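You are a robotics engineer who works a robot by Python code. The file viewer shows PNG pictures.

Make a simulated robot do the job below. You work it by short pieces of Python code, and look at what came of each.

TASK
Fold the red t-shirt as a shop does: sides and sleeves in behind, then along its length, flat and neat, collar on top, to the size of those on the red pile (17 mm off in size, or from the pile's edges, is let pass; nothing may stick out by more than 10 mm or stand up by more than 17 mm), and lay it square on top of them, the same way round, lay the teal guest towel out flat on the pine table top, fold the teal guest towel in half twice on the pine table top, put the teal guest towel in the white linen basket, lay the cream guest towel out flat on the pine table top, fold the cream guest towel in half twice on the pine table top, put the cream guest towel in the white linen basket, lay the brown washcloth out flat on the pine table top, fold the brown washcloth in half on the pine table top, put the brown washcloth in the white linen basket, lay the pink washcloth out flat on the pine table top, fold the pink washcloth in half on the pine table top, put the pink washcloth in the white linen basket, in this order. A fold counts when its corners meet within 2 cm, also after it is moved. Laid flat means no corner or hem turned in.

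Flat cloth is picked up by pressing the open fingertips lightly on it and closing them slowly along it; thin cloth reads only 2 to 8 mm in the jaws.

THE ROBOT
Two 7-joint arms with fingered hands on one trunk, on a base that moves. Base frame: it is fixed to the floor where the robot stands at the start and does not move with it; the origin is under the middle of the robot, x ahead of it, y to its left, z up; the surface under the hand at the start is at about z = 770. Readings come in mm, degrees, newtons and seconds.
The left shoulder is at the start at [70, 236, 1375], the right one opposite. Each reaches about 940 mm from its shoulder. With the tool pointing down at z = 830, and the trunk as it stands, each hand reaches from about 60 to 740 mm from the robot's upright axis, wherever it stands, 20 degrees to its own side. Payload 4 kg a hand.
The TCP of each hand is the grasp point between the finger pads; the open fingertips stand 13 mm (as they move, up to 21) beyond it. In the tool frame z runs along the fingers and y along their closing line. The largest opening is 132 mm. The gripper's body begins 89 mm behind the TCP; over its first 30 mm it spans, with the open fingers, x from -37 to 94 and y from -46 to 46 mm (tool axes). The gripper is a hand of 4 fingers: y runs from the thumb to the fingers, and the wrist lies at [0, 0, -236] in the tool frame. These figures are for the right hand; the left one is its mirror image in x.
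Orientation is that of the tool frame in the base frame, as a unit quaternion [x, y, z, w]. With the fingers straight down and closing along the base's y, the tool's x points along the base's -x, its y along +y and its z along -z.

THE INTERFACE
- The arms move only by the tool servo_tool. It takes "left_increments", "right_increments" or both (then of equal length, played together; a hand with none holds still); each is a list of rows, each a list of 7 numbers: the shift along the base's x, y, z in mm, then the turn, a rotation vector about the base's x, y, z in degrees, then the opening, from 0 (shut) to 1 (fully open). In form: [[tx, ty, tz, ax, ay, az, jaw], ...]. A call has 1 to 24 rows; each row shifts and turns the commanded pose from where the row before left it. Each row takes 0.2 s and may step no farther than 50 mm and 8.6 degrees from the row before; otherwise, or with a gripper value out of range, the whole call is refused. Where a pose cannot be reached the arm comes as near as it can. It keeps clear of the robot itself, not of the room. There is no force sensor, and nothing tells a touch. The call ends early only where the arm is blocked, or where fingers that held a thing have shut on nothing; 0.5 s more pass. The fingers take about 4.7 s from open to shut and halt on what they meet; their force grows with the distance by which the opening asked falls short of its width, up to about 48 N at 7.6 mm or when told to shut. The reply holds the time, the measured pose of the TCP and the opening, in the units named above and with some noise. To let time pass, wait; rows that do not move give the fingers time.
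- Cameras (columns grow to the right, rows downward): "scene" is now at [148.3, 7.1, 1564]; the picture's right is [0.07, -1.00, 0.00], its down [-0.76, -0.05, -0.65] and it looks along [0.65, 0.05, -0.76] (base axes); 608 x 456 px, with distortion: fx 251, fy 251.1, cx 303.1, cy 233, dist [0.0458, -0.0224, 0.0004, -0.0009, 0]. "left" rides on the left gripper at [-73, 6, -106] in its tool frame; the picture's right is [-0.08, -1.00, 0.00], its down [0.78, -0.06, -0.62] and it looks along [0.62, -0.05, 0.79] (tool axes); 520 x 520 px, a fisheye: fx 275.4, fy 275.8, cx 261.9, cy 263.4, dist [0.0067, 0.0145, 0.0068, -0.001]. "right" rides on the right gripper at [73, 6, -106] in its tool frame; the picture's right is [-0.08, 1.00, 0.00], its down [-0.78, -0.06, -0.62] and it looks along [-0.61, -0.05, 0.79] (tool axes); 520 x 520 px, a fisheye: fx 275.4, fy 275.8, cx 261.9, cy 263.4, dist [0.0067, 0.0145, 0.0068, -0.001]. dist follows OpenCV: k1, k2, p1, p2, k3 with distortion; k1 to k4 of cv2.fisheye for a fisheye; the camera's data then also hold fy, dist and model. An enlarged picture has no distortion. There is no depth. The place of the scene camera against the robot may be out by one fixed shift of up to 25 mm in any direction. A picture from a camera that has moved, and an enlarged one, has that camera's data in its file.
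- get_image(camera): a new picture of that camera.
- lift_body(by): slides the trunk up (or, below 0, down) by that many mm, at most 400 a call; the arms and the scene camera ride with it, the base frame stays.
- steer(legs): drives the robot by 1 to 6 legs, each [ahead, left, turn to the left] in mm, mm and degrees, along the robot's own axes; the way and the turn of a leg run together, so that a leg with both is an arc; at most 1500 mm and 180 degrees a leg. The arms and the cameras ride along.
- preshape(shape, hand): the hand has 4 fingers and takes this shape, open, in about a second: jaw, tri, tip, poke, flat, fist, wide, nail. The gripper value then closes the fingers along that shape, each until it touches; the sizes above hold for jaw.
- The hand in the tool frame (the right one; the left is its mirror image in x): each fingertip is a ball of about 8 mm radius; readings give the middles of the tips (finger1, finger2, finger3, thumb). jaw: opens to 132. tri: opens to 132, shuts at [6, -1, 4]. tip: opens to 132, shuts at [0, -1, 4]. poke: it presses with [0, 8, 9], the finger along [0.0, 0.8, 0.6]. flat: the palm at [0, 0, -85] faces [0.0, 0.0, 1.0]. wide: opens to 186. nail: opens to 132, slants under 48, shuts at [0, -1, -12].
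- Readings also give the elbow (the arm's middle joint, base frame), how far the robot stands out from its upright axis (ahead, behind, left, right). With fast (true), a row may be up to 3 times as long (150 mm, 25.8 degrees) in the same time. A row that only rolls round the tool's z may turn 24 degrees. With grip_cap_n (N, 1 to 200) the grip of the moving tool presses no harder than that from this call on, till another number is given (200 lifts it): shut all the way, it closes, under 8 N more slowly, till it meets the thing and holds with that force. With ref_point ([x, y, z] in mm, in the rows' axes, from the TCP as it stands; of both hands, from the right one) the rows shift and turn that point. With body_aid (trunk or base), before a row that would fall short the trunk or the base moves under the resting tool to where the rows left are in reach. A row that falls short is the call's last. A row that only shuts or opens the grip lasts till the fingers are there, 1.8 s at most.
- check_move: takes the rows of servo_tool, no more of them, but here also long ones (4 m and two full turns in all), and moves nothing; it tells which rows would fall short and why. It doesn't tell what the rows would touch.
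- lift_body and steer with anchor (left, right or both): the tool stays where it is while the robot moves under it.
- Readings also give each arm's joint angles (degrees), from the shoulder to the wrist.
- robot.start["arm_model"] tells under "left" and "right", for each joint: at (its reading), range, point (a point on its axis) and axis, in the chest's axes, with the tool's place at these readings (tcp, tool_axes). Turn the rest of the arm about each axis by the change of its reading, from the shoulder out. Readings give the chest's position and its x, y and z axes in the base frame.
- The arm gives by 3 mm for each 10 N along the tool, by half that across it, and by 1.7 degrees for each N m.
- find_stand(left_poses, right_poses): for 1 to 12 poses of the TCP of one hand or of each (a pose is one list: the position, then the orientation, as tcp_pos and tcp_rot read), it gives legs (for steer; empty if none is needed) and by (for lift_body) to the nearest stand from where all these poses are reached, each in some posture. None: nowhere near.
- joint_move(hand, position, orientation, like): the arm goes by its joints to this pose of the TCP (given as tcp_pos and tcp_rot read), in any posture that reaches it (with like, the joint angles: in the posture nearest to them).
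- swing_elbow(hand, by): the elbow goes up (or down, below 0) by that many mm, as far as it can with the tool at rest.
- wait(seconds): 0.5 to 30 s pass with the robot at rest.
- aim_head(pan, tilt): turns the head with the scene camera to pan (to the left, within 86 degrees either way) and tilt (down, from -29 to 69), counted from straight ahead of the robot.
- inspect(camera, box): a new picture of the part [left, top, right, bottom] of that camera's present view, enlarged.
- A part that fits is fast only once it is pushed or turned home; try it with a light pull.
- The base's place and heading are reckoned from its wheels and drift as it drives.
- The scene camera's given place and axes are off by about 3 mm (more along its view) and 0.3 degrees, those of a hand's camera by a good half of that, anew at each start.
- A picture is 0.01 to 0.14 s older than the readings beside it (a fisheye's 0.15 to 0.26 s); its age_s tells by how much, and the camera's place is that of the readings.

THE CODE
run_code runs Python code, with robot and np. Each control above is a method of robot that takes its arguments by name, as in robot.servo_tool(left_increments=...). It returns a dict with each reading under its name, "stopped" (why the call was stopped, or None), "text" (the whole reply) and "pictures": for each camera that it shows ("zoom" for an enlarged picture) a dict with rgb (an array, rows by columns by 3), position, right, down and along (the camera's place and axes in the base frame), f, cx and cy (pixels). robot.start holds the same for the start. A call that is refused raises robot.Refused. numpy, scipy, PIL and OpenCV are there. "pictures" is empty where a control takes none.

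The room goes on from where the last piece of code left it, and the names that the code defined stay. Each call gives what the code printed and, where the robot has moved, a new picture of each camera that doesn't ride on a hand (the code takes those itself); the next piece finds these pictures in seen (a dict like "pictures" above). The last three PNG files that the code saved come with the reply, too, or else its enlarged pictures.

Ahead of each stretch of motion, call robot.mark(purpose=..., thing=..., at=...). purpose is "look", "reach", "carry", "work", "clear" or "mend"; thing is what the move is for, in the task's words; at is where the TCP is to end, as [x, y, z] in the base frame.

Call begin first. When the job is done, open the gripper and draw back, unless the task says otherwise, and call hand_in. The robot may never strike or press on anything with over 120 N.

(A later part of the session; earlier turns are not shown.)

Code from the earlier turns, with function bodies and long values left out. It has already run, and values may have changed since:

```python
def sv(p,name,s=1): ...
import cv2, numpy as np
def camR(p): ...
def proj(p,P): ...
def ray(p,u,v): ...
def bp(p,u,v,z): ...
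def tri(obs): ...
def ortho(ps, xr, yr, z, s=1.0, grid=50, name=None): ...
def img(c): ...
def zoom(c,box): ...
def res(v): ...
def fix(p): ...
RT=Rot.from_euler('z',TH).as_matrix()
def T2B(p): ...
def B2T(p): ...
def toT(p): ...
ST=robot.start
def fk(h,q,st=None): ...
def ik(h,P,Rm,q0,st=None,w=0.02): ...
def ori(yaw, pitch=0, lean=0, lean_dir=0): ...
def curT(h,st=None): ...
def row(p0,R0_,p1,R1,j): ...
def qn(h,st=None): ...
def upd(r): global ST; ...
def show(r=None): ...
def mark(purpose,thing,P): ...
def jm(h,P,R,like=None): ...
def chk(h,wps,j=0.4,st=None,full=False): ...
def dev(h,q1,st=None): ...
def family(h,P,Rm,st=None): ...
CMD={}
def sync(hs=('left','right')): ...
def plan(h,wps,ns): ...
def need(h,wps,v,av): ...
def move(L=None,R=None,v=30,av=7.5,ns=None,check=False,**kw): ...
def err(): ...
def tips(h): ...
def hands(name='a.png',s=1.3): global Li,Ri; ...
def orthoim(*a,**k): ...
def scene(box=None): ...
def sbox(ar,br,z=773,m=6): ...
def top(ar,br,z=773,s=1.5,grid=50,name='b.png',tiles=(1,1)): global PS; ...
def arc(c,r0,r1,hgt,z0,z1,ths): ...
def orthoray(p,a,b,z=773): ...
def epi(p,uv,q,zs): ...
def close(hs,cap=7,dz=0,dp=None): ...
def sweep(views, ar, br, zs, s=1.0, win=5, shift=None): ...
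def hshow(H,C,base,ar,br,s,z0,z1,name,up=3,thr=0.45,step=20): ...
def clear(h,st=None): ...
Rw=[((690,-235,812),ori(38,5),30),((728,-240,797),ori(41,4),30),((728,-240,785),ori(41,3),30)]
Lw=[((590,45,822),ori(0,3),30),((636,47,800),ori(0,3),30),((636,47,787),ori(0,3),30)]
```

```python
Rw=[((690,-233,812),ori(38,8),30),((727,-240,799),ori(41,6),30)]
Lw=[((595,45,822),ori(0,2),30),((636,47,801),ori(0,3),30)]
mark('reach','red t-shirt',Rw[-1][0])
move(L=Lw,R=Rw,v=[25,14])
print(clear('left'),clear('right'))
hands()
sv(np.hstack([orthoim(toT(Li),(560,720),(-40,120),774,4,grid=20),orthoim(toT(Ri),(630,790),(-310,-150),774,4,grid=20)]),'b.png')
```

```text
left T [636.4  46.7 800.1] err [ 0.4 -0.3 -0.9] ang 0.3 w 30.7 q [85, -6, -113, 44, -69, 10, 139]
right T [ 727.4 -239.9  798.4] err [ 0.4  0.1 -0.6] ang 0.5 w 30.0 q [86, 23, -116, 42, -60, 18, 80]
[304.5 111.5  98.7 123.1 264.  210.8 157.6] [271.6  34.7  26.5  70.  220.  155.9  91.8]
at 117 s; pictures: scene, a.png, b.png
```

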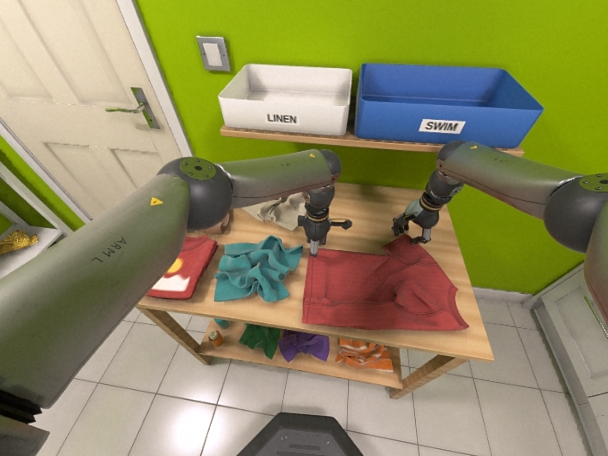

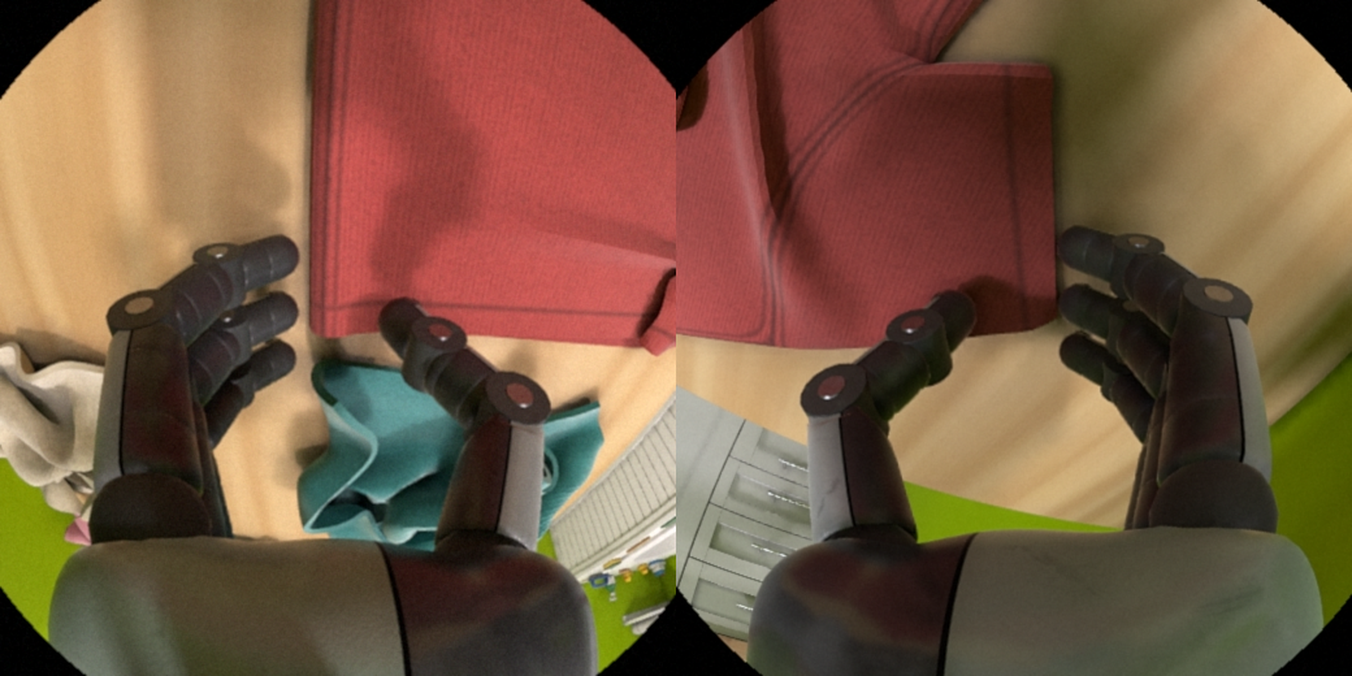

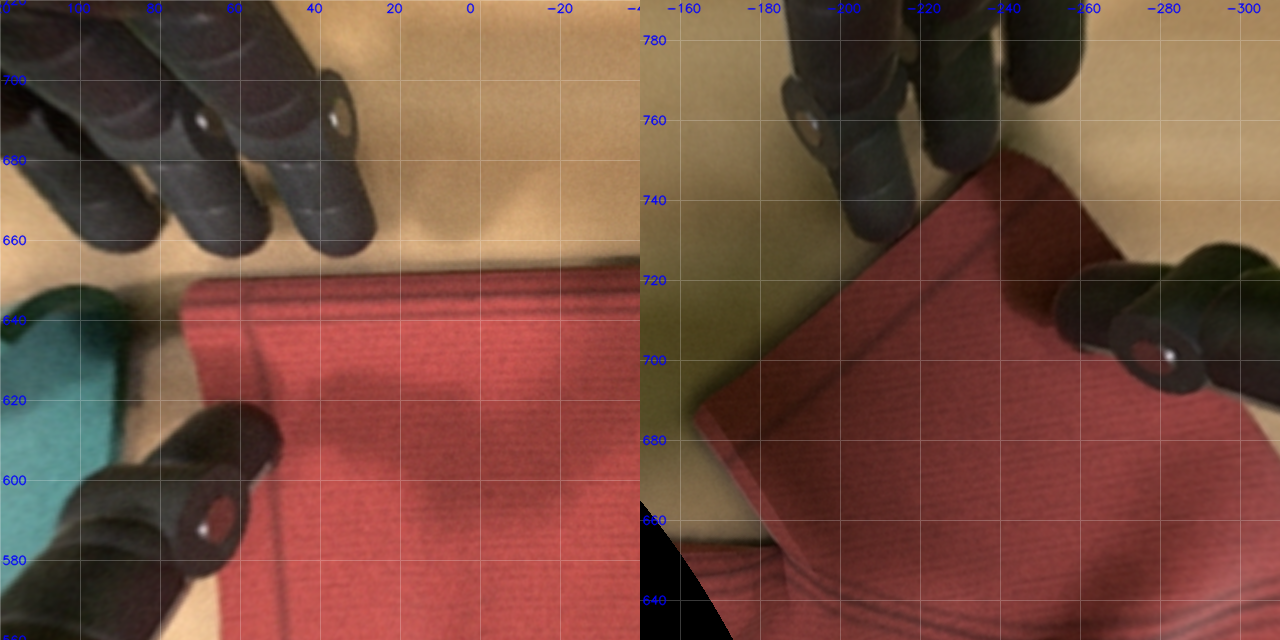

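```python
mark('reach','red t-shirt',(728,-240,784))
move(L=[((635,44,786),ori(0,2),30)],R=[((728,-240,784),ori(41,2),30)],v=5)
print(tips('left'),tips('right'))
close(['left','right'],dp={'left':(-6,0,0),'right':(0,0,0)})
hands();top((340,800),(-430,130),s=2,tiles=(1,2));
```

```text
left T [635.4  43.9 788.1] err [ 0.4 -0.1  2.1] ang 0.1 w 31.1 q [83, -9, -114, 39, -68, 11, 137]
right T [ 729.3 -240.2  785.5] err [ 1.3 -0.2  1.5] ang 0.3 w 30.0 q [82, 11, -128, 22, -62, 32, 76]
[[659.1  21.  784.3]
 [658.   43.5 784.3]
 [658.9  66.9 784.3]
 [611.6  43.6 784.2]] [[ 731.4 -207.6  781.2]
 [ 747.  -224.5  781.4]
 [ 762.1 -242.2  782.1]
 [ 710.9 -256.3  782.1]]
left T [629.2  44.  788.1] err [0.2 0.  2.1] ang 0.1 w 0.0 q [83, -7, -113, 42, -68, 10, 138]
right T [ 728.2 -239.7  783.6] err [ 0.2  0.3 -0.4] ang 0.3 w 10.4 q [82, 11, -127, 23, -62, 31, 76]
left w 0.0 [[-22.9, -1.3, 3.8], [-0.1, 7.8, 6.7], [22.7, -1.7, 2.8], [-0.3, -9.8, 3.0]]
right w 6.7 [[22.6, 7.9, 4.4], [-0.1, 10.4, 5.1], [-22.5, 7.9, 4.2], [-0.4, -8.8, 1.1]]
at 122 s; pictures: scene, a.png, b.png
```

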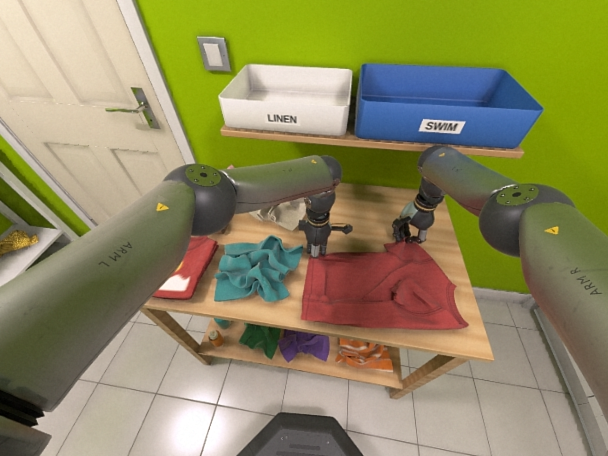

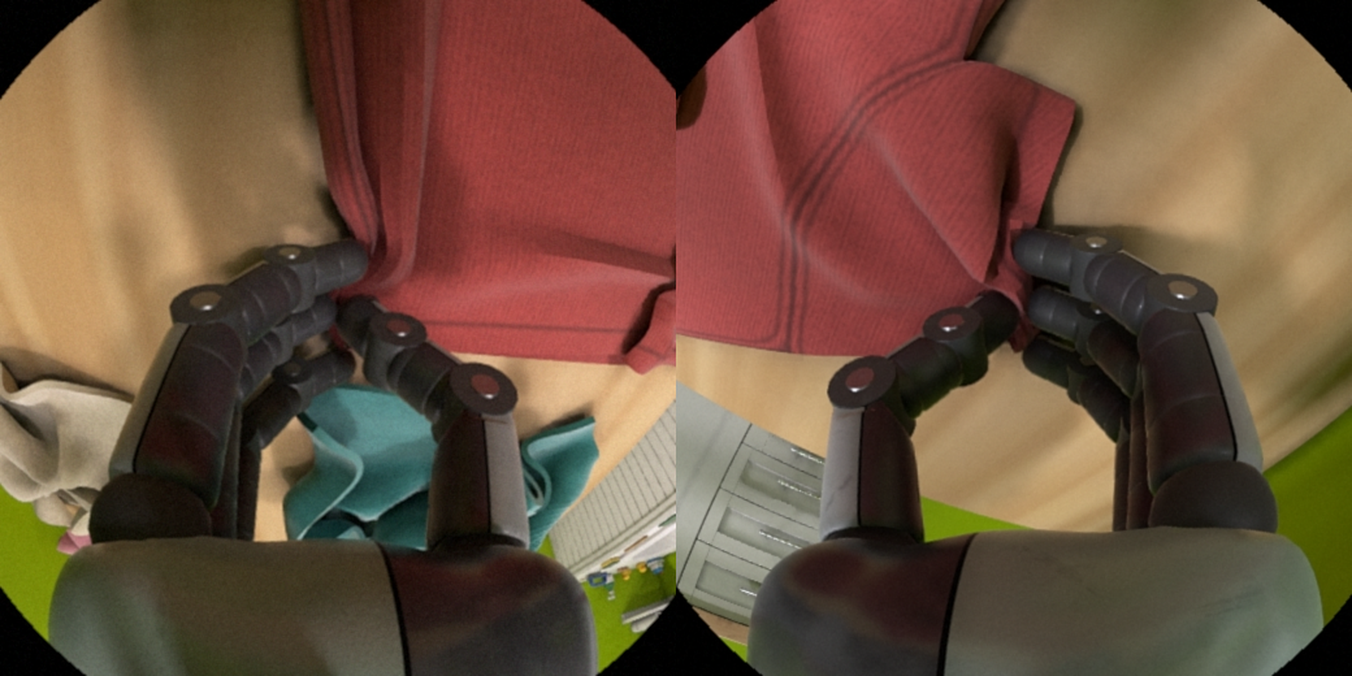

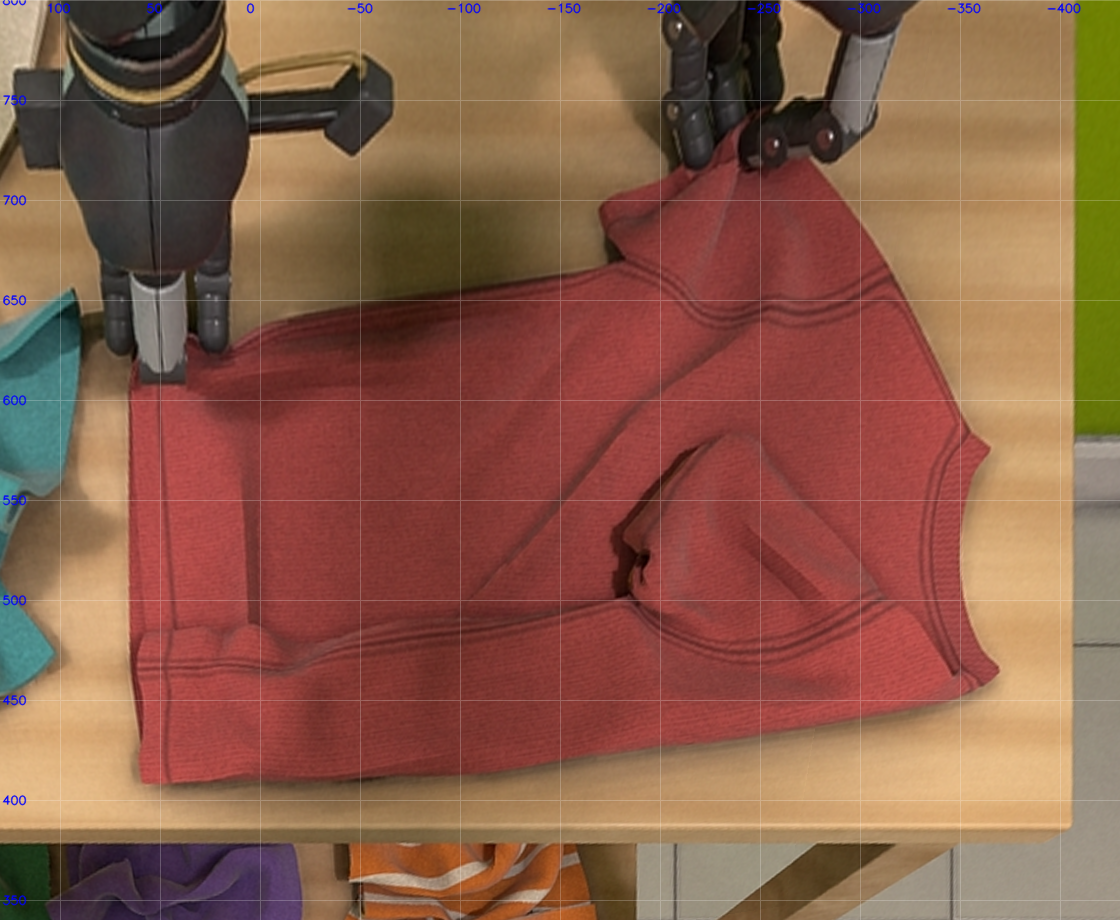

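```python
Rw=[((718,-240,798),ori(38,10),0),((668,-243,846),ori(24,14),0),((616,-246,886),ori(5,15),0)]
Lw=[((626,44,795),ori(0,5),0),((608,44,812),ori(0,9),0),((590,44,826),ori(0,12),0)]
move(L=Lw+[((535,44,802),ori(0,28),0)],R=Rw+[((500,-253,803),ori(-28,28),0)],v=16,check=True)
mark('work','red t-shirt',Rw[-1][0])
move(L=Lw,R=Rw,v=16)
hands();top((340,800),(-430,130),s=2,tiles=(1,2));
```

```text
left 21 every row is in reach
right 21 right hand would fall short: row 4 (row 4: joint 5, 7 at its end (1 is at the shoulder); short by 36.0 mm and 9.0 degrees; another posture of the arm reaches the last pose; with body_aid the robot looks for a place from which the rows are in reach)
left T [589.6  44.4 825.9] err [-0.4  0.4 -0.1] ang 0.1 w 0.0 q [88, 7, -108, 78, -67, -9, 157]
right T [ 616.4 -244.9  885.3] err [ 0.4  1.1 -0.7] ang 0.3 w 0.0 q [91, 52, -101, 99, -69, -12, 136]
at 126 s; pictures: scene, a.png, b.png
```

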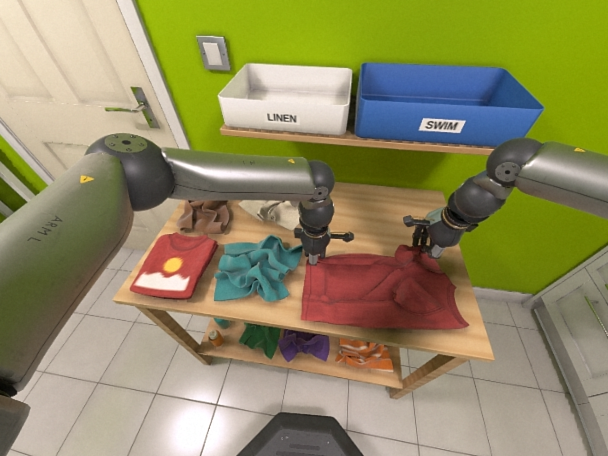

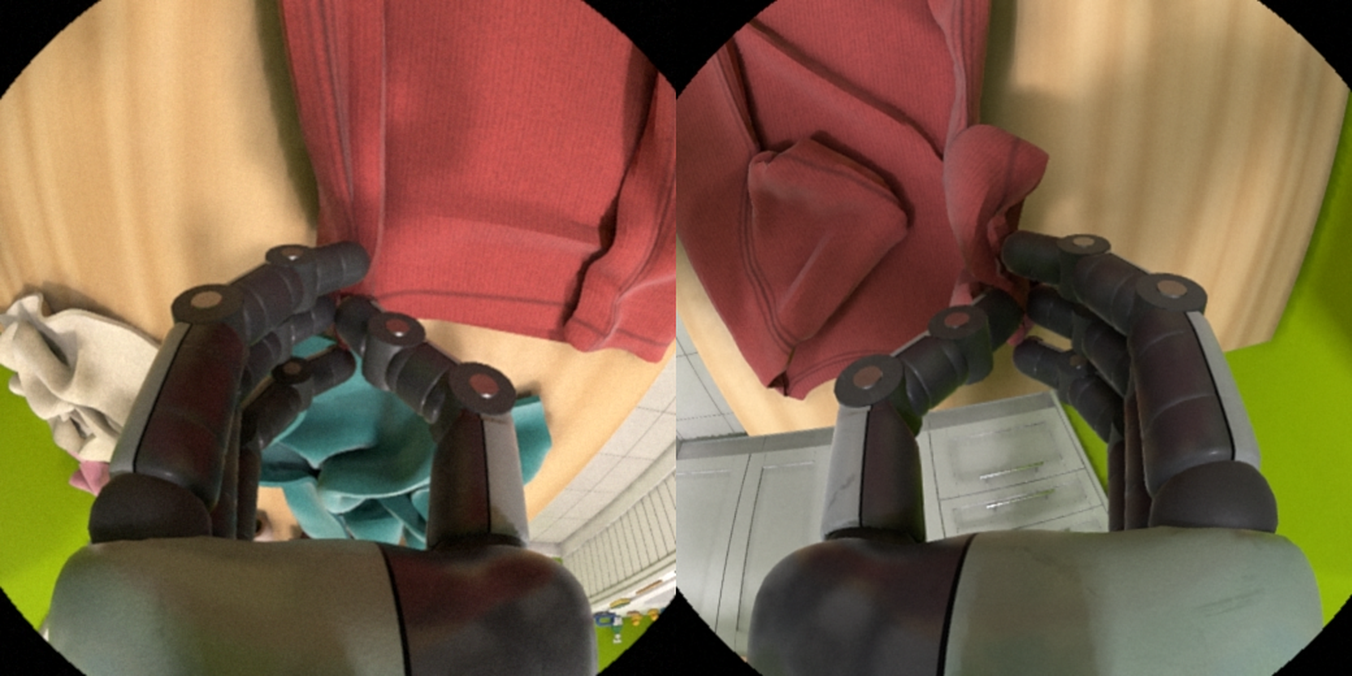

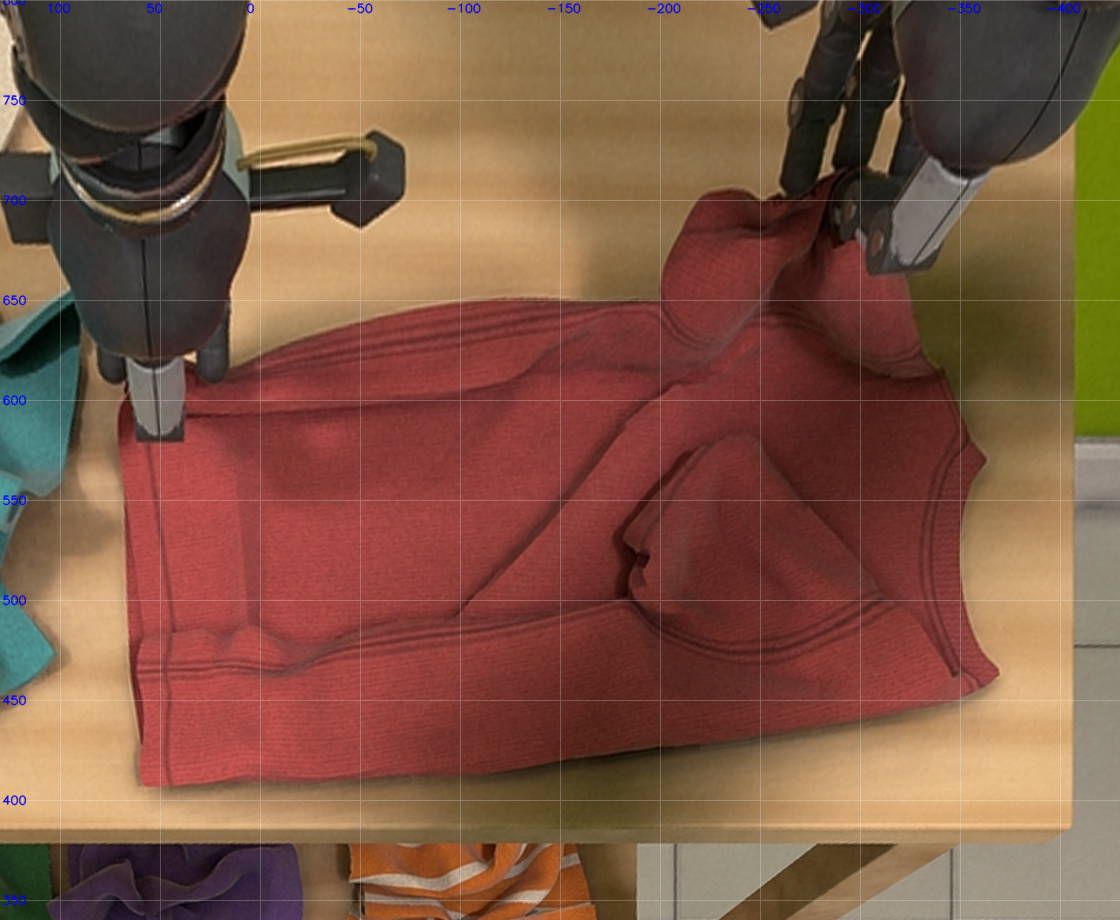

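```python
for yw,pt,ln in [(-28,15,0),(-15,25,0),(-15,15,0),(-5,25,0),(0,30,0),(-20,20,-10)]:
    print(yw,pt,chk('right',[((556,-250,838),ori((5+yw)/2,(15+pt)/2)),((500,-253,803),ori(yw,pt,ln,90))])[:150])
family('right',(500,-253,803),ori(-28,28));family('right',(616,-245,885),ori(5,15))
```

```text
-28 15 right hand would fall short: row 2 (row 2: joint 5, 7 at its end (1 is at the shoulder); short by 18.0 mm and 5.0 degrees; another posture of the arm 
-15 25 every row is in reach
-15 15 every row is in reach
-5 25 every row is in reach
0 30 every row is in reach
-20 20 right hand would fall short: row 2 (row 2: joint 5, 7 at its end (1 is at the shoulder); short by 23.0 mm and 6.0 degrees; another posture of the arm 
   [   0.6   -3.2   16.5  119.   -83.  -100.6   95.9] 0.0 [ 123.7 -216.6  896.3]
   [ -2.1   2.8  10.9 120.4 -70.  -97.9  90.9] 0.0 [ 111.  -251.2  895.7]
   [ -5.1  10.3   3.7 122.  -50.  -95.3  81.4] 0.0 [  97.3 -294.1  900.4]
   [ -6.8  16.8  -3.2 123.1 -30.  -93.8  71. ] 0.0 [  91.  -329.1  908.7]
   [ -6.5  25.4 -14.3 123.7   0.  -93.1  54.8] 0.0 [  97.6 -372.2  924.6]
   [ -1.9  33.1 -27.6 123.1  30.  -93.8  38.7] 0.0 [ 124.1 -405.4  943.3]
   [ 71.1  50.6 -71.8  95.8 -83.  -21.7 130.4] 0.0 [ 345.5 -459.  1172.9]
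   [  32.6  -17.9   40.8   99.8  -69.5 -115.    28.8] 14.3 [ 284.4 -126.   972.1]
   [  29.   -13.7   31.4  101.4  -50.  -114.8   18.2] 0.0 [ 273.7 -148.1  957.5]
   [  24.4   -8.    21.5  103.4  -30.  -112.1    7.8] 0.0 [ 257.  -179.   940.6]
   [  21.2    0.9    8.2  104.5    0.  -110.7   -8.3] 0.0 [ 245.8 -227.   930.5]
   [  21.8   10.4   -5.   103.4   30.  -112.1  -24.4] 0.0 [ 251.9 -276.5  937. ]
at 126 s; pictures: scene
```

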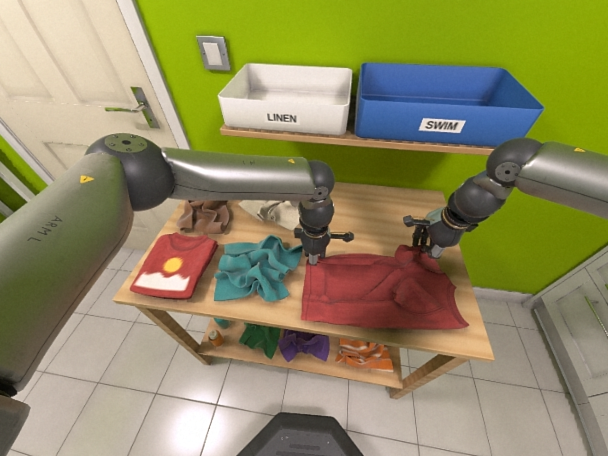

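```python
Rw=[((600,-247,886),ori(3,16),0),((552,-250,846),ori(-6,20),0),((503,-252,808),ori(-15,25),0)]
Lw=[((580,50,828),ori(0,14),0),((556,52,816),ori(0,20),0),((535,52,802),ori(0,26),0)]
mark('work','red t-shirt',Rw[-1][0])
move(L=Lw,R=Rw,v=14)
hands();top((340,800),(-430,130),s=2,tiles=(1,2));
```

```text
left T [535.1  51.8 801.1] err [ 0.1 -0.2 -0.9] ang 0.0 w 0.0 q [82, 14, -108, 99, -66, -37, 168]
right T [ 504.2 -252.3  807.6] err [ 1.2 -0.3 -0.4] ang 0.2 w 0.0 q [79, 57, -106, 122, -66, -43, 170]
at 130 s; pictures: scene, a.png, b.png
```

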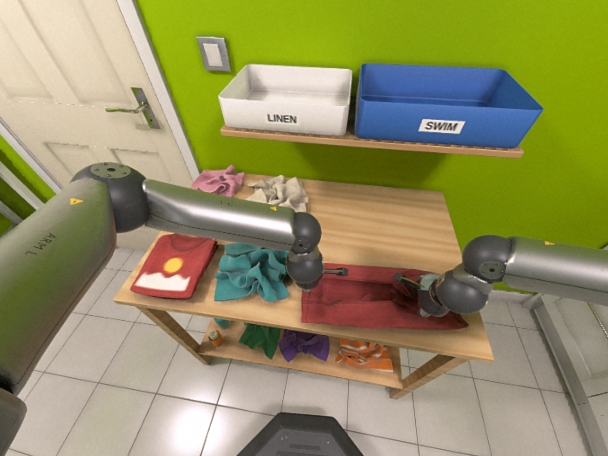

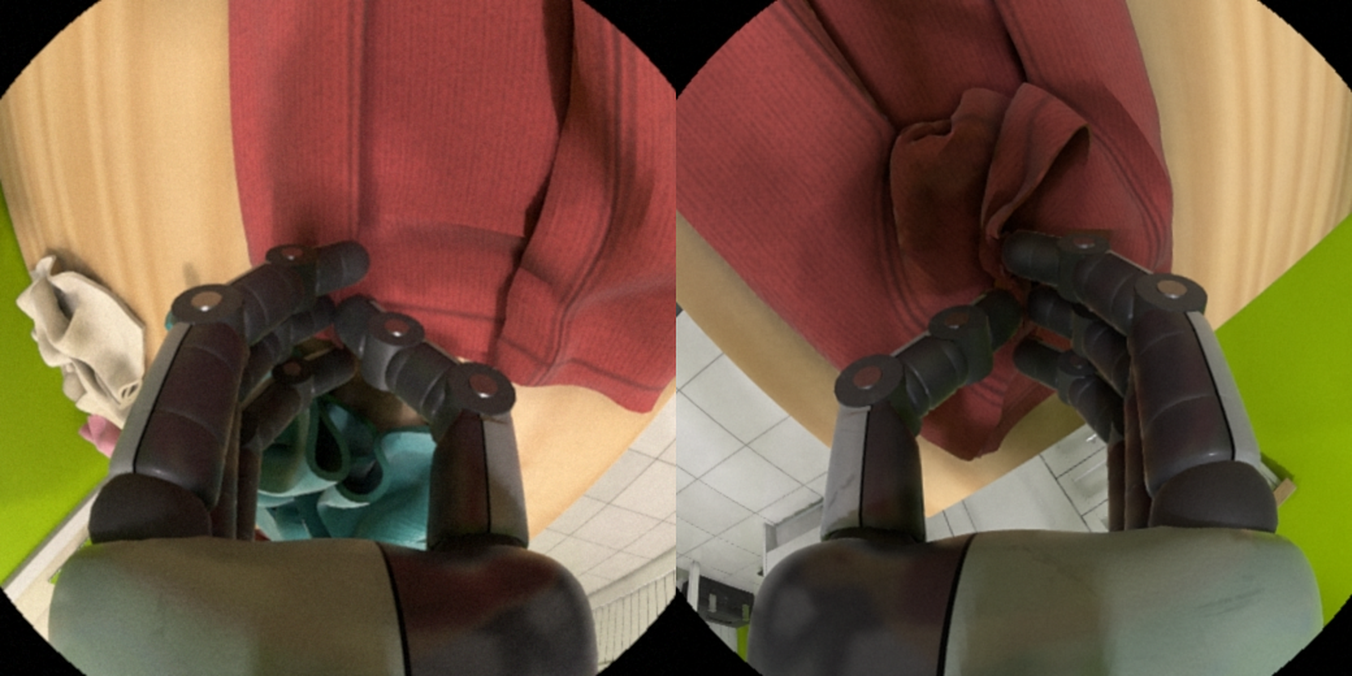

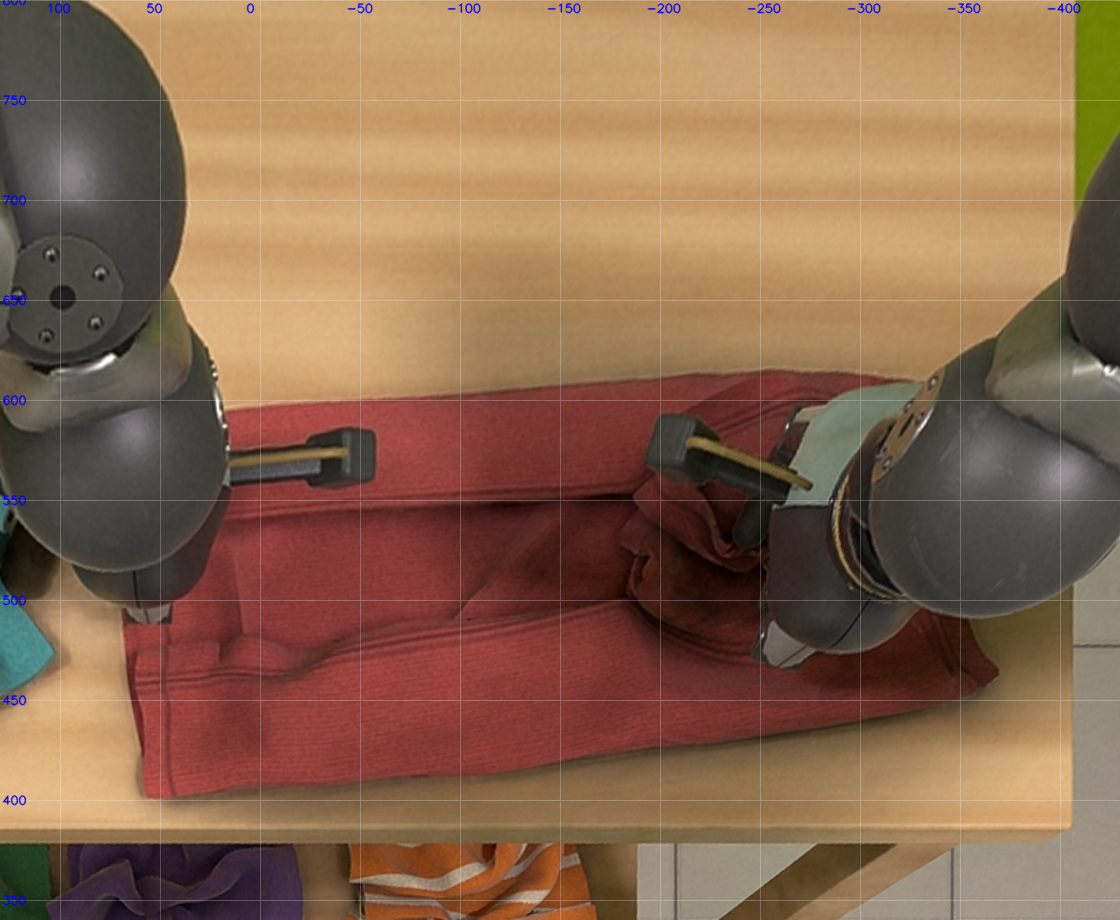

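```python
Rw=[((489,-252,806),ori(-14,25),0)];Lw=[((509,50,801),ori(0,26),0)]
move(L=Lw,R=Rw,check=True)
mark('work','red t-shirt',Rw[-1][0])
move(L=Lw,R=Rw,v=8)
hands();top((340,700),(-430,130),z=778,s=2,tiles=(1,2));
sv(np.hstack([orthoim(toT(Li),(380,640),(-120,110),778,2.6,grid=20),orthoim(toT(Ri),(380,640),(-400,-130),778,2.6,grid=20)]),'c.png')
```

```text
left 1 every row is in reach
right 1 every row is in reach
left T [509.7  50.2 800.4] err [ 0.7  0.2 -0.6] ang 0.0 w 0.0 q [81, 13, -108, 103, -69, -39, 173]
right T [ 489.8 -252.4  805.3] err [ 0.8 -0.4 -0.7] ang 0.2 w 0.0 q [79, 58, -108, 124, -65, -45, 170]
at 132 s; pictures: scene, a.png, b.png, c.png
```

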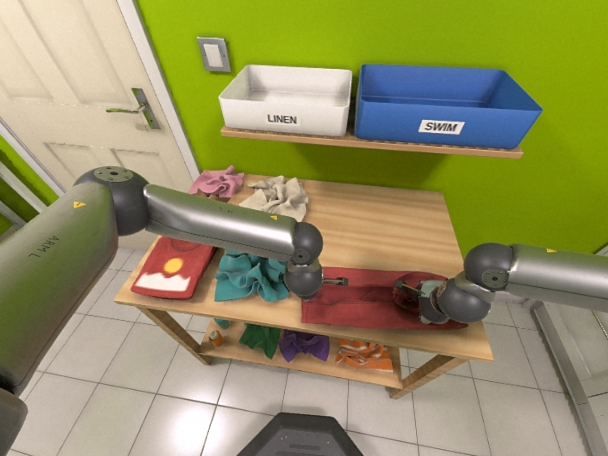

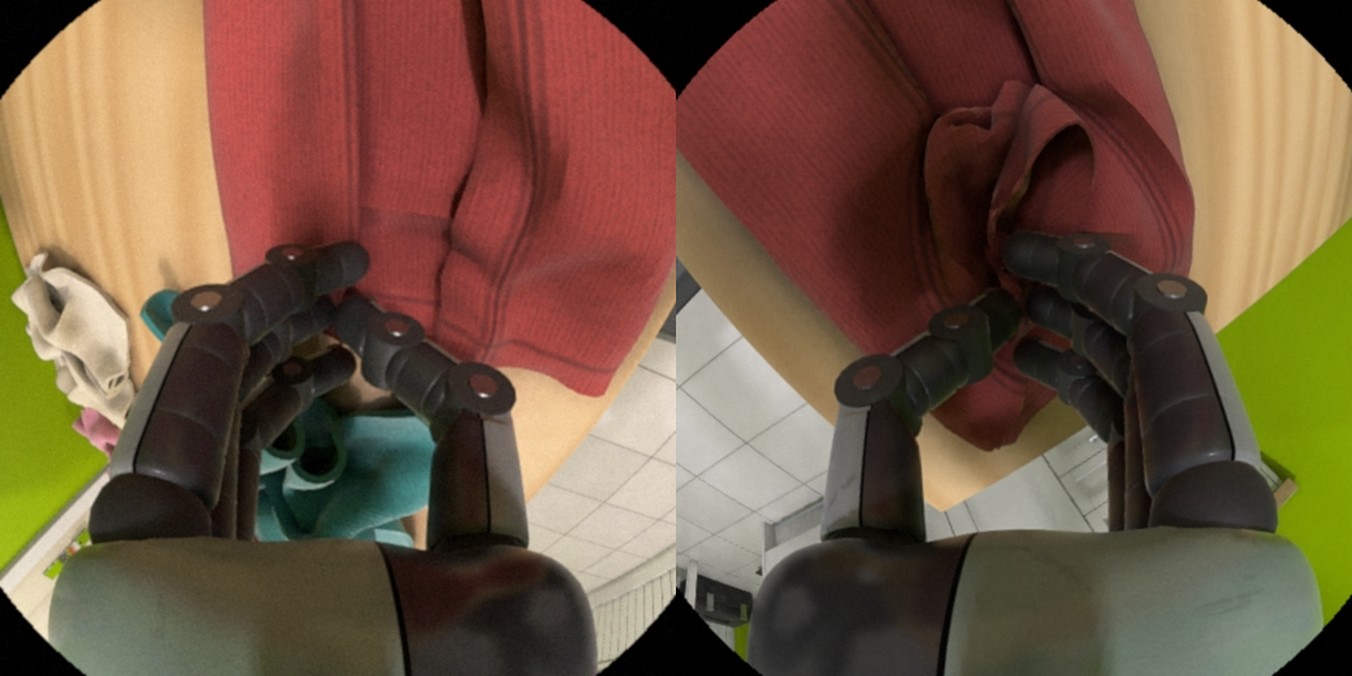

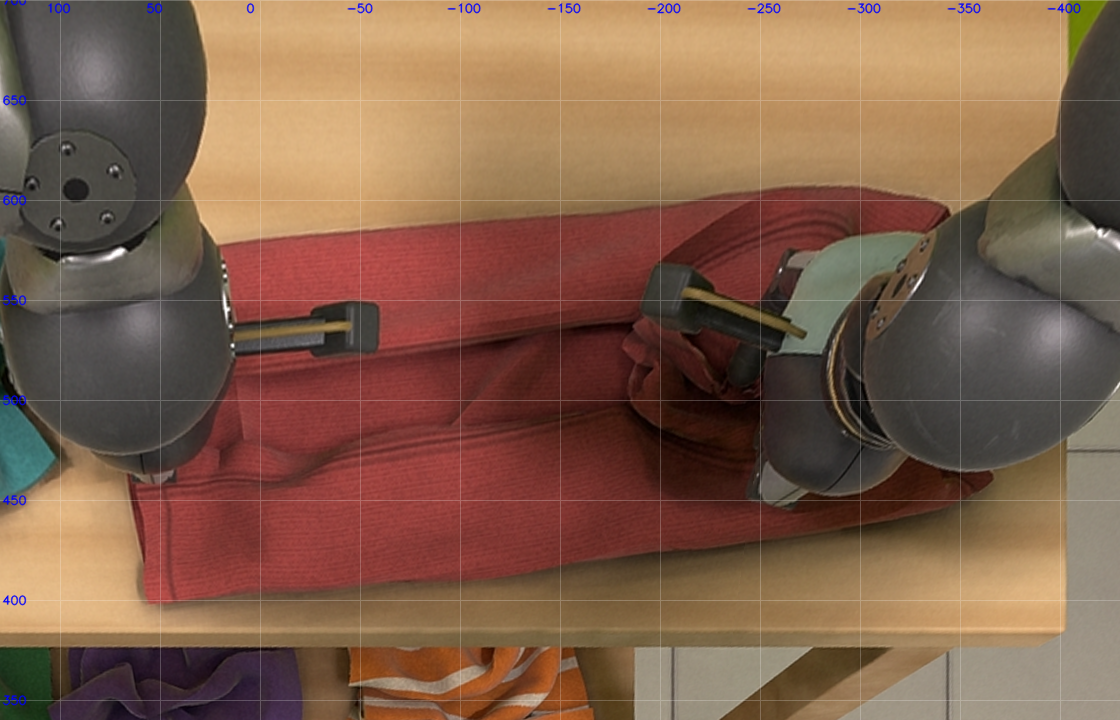

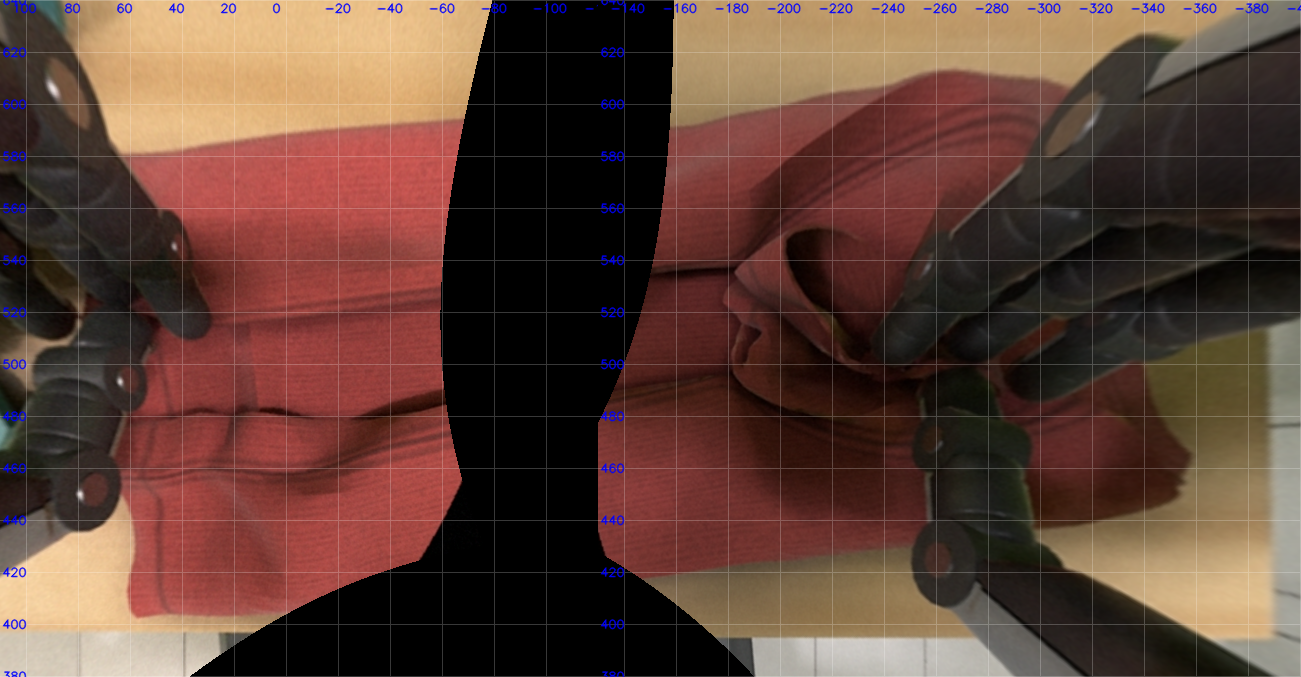

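```python
Rw=[((484,-250,804),ori(-12,18),14),((476,-247,802),ori(-8,6),26),((438,-230,800),ori(-3,0),30),((430,-225,850),ori(5,0),32)]
Lw=[((504,50,799),ori(1,18),14),((496,50,798),ori(2,6),26),((468,50,797),ori(6,0),30),((470,55,850),ori(15,0),32)]
move(L=Lw,R=Rw,check=True)
mark('clear','red t-shirt',Rw[-1][0])
move(L=Lw,R=Rw,ns=[3,3,5,4])
hands();top((340,700),(-430,130),z=778,s=2,tiles=(1,2));
```

```text
left 10 left hand would fall short: row 4 (row 4: joint 5, 7 at its end (1 is at the shoulder); short by 33.0 mm and 5.0 degrees; another posture of the arm reaches the last pose; with body_aid the robot looks for a place from which the rows are in reach)
right 10 every row is in reach
left T [470.6  52.2 818.1] err [  0.6  -2.8 -31.9] ang 5.6 w 28.9 q [77, 13, -94, 92, -84, -13, 173]
right T [ 434.5 -227.8  824.5] err [  4.5  -2.8 -25.5] ang 4.0 w 30.3 q [85, 56, -105, 120, -75, -12, 157]
at 135 s; pictures: scene, a.png, b.png
```

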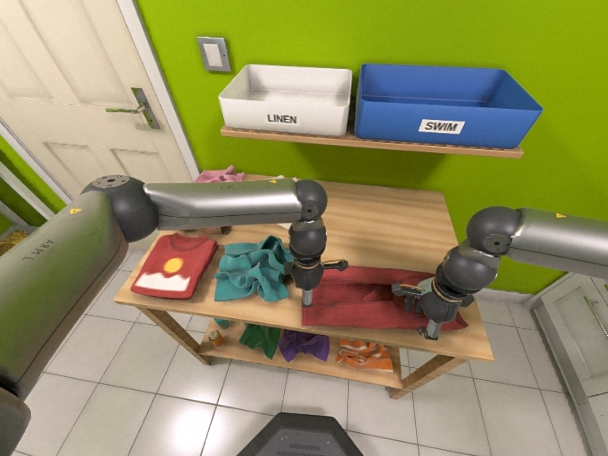

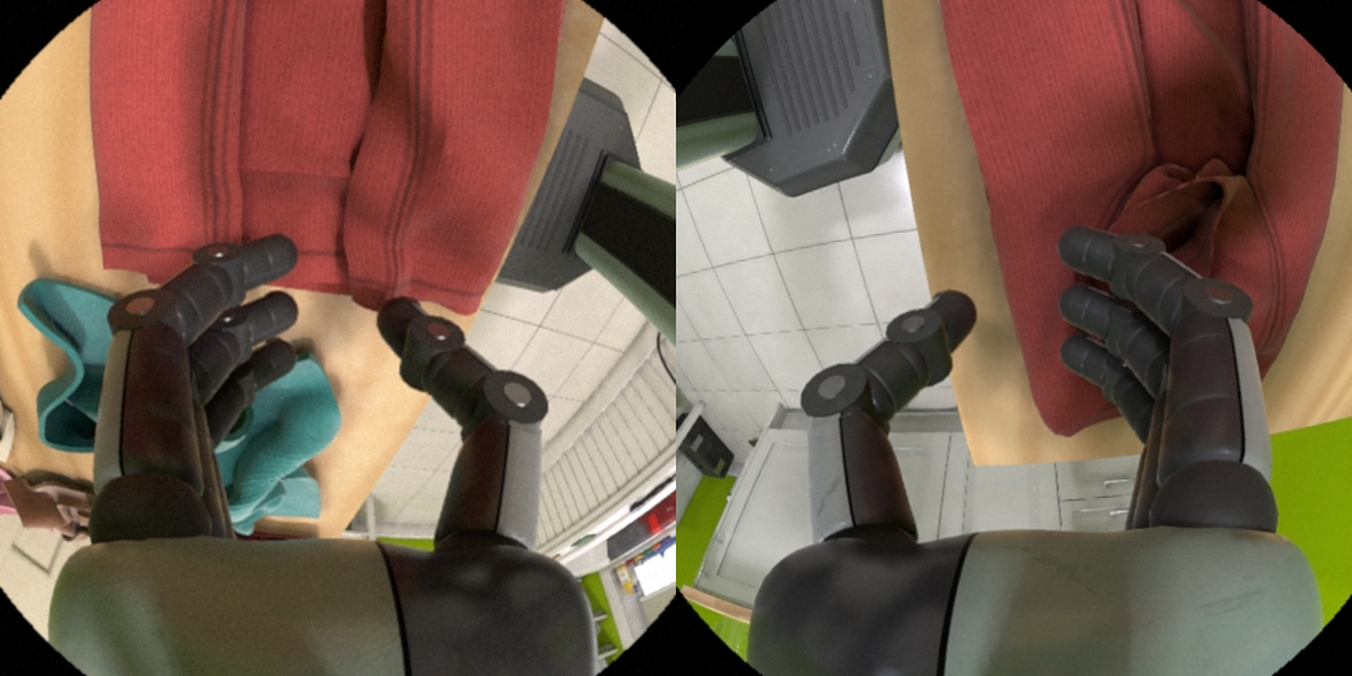

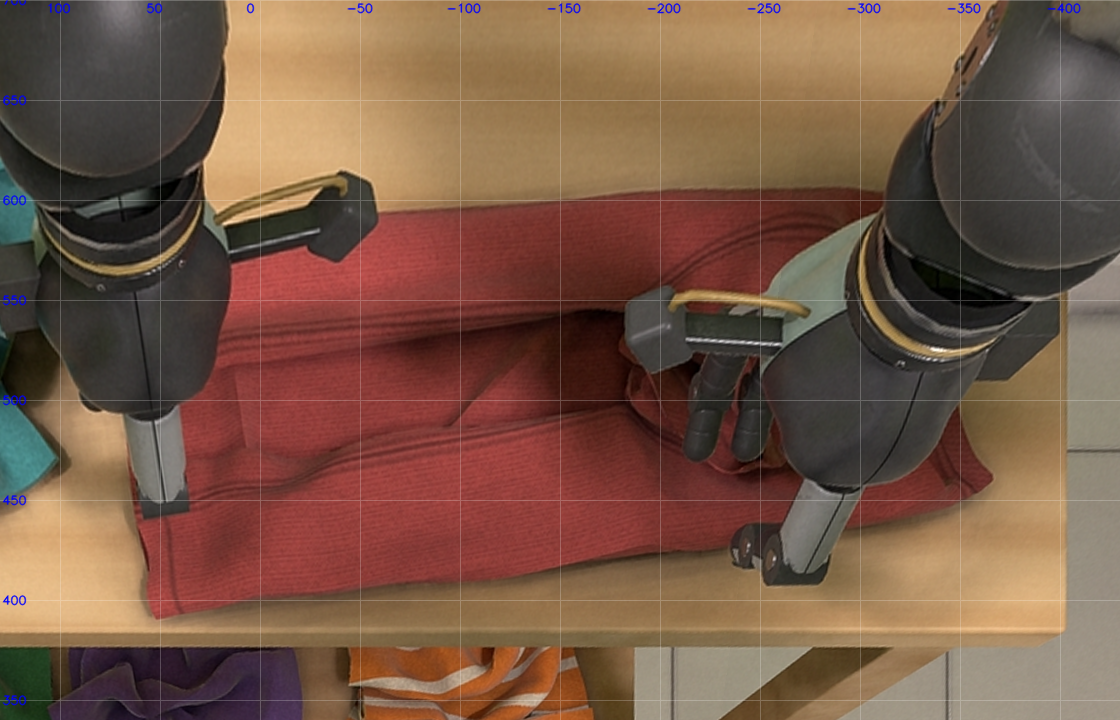

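```python
sync()
_move=move
def move(L=None,R=None,v=30,av=7.5,ns=None,check=False,force=False,**kw):
    hs={h:w for h,w in(('left',L),('right',R)) if w}
    if ns is None: ns=np.max([need(h,w,v,av) for h,w in hs.items()],0)
    seq={h:plan(h,w,ns) for h,w in hs.items()}
    idx=list(np.cumsum(ns)-1)
    a={}
    for h in hs:
        p,Rm,w=CMD[h];rows=[]
        for i in idx:
            P,R1_,W=seq[h][i];rows.append(row(p,Rm,P,R1_,float(np.clip(W/132,0,1))));p,Rm=P,R1_
        a[h+'_increments']=rows
    t=robot.check_move(**a)['text'];ok='short' not in t and 'every row' in t
    t='\n'.join(l for l in t.split('\n') if 'fingertips' not in l)
    if check: print(int(sum(ns)),t);return ok
    if not ok and not force: raise RuntimeError(t)
    r=_move(L=L,R=R,ns=ns,**kw)
    for h in hs:
        if np.linalg.norm(curT(h)[0]-CMD[h][0])>9: print('!! off',h)
    return r
mark('clear','red t-shirt',curT('right')[0]+[0,0,70])
r=upd(robot.lift_body(by=70));sync();show()
Lw=[((440,140,900),ori(-60,0),32)];Rw=[((470,-330,900),ori(50,0),32)]
move(L=Lw,R=Rw,check=True)
```

```text
t 136.1 stopped None base [-0.2, -2.5, -0.2] chest [4.7, -1.5, 1317.3]
left T [469.5  52.5 887.3] y [0.99, 0.16, -0.0] z [-0.0, -0.0, -1.0] w 28.9 q [77.0, 13.4, -93.5, 92.0, -83.8, -13.0, 172.7] elb [ 380.1  318.7 1237.9]
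right T [ 434.1 -228.3  893.7] y [1.0, 0.02, 0.0] z [0.0, 0.0, -1.0] w 30.3 q [84.2, 55.7, -104.6, 120.2, -74.6, -12.8, 157.2] elb [ 331.1 -478.5 1288.1]
10 every row is in reach
at 136 s; pictures: scene
```

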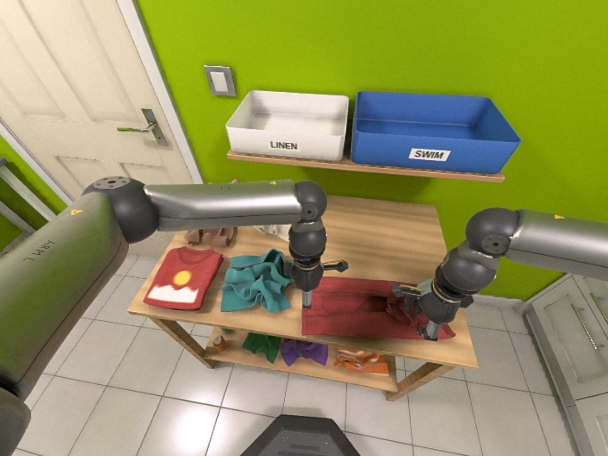

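```python
mark('reach','red t-shirt',(560,-140,890))
move(L=[((420,75,880),ori(-84,0),32)],R=[((560,-140,890),ori(70,0),32)])
hands();top((340,700),(-430,130),z=778,s=2,tiles=(1,2));
sa=scene(sbox((420,630),(-380,-160)));sv(sa,'c.png',1.6)
```

```text
left T [421.1  76.3 880. ] err [1.1 1.3 0. ] ang 0.3 w 28.9 q [91, 15, -115, 107, -66, -6, 92]
right T [ 560.1 -139.4  890.4] err [0.1 0.6 0.4] ang 0.4 w 30.3 q [90, 32, -111, 91, -69, 0, 83]
at 139 s; pictures: scene, a.png, b.png, c.png
```

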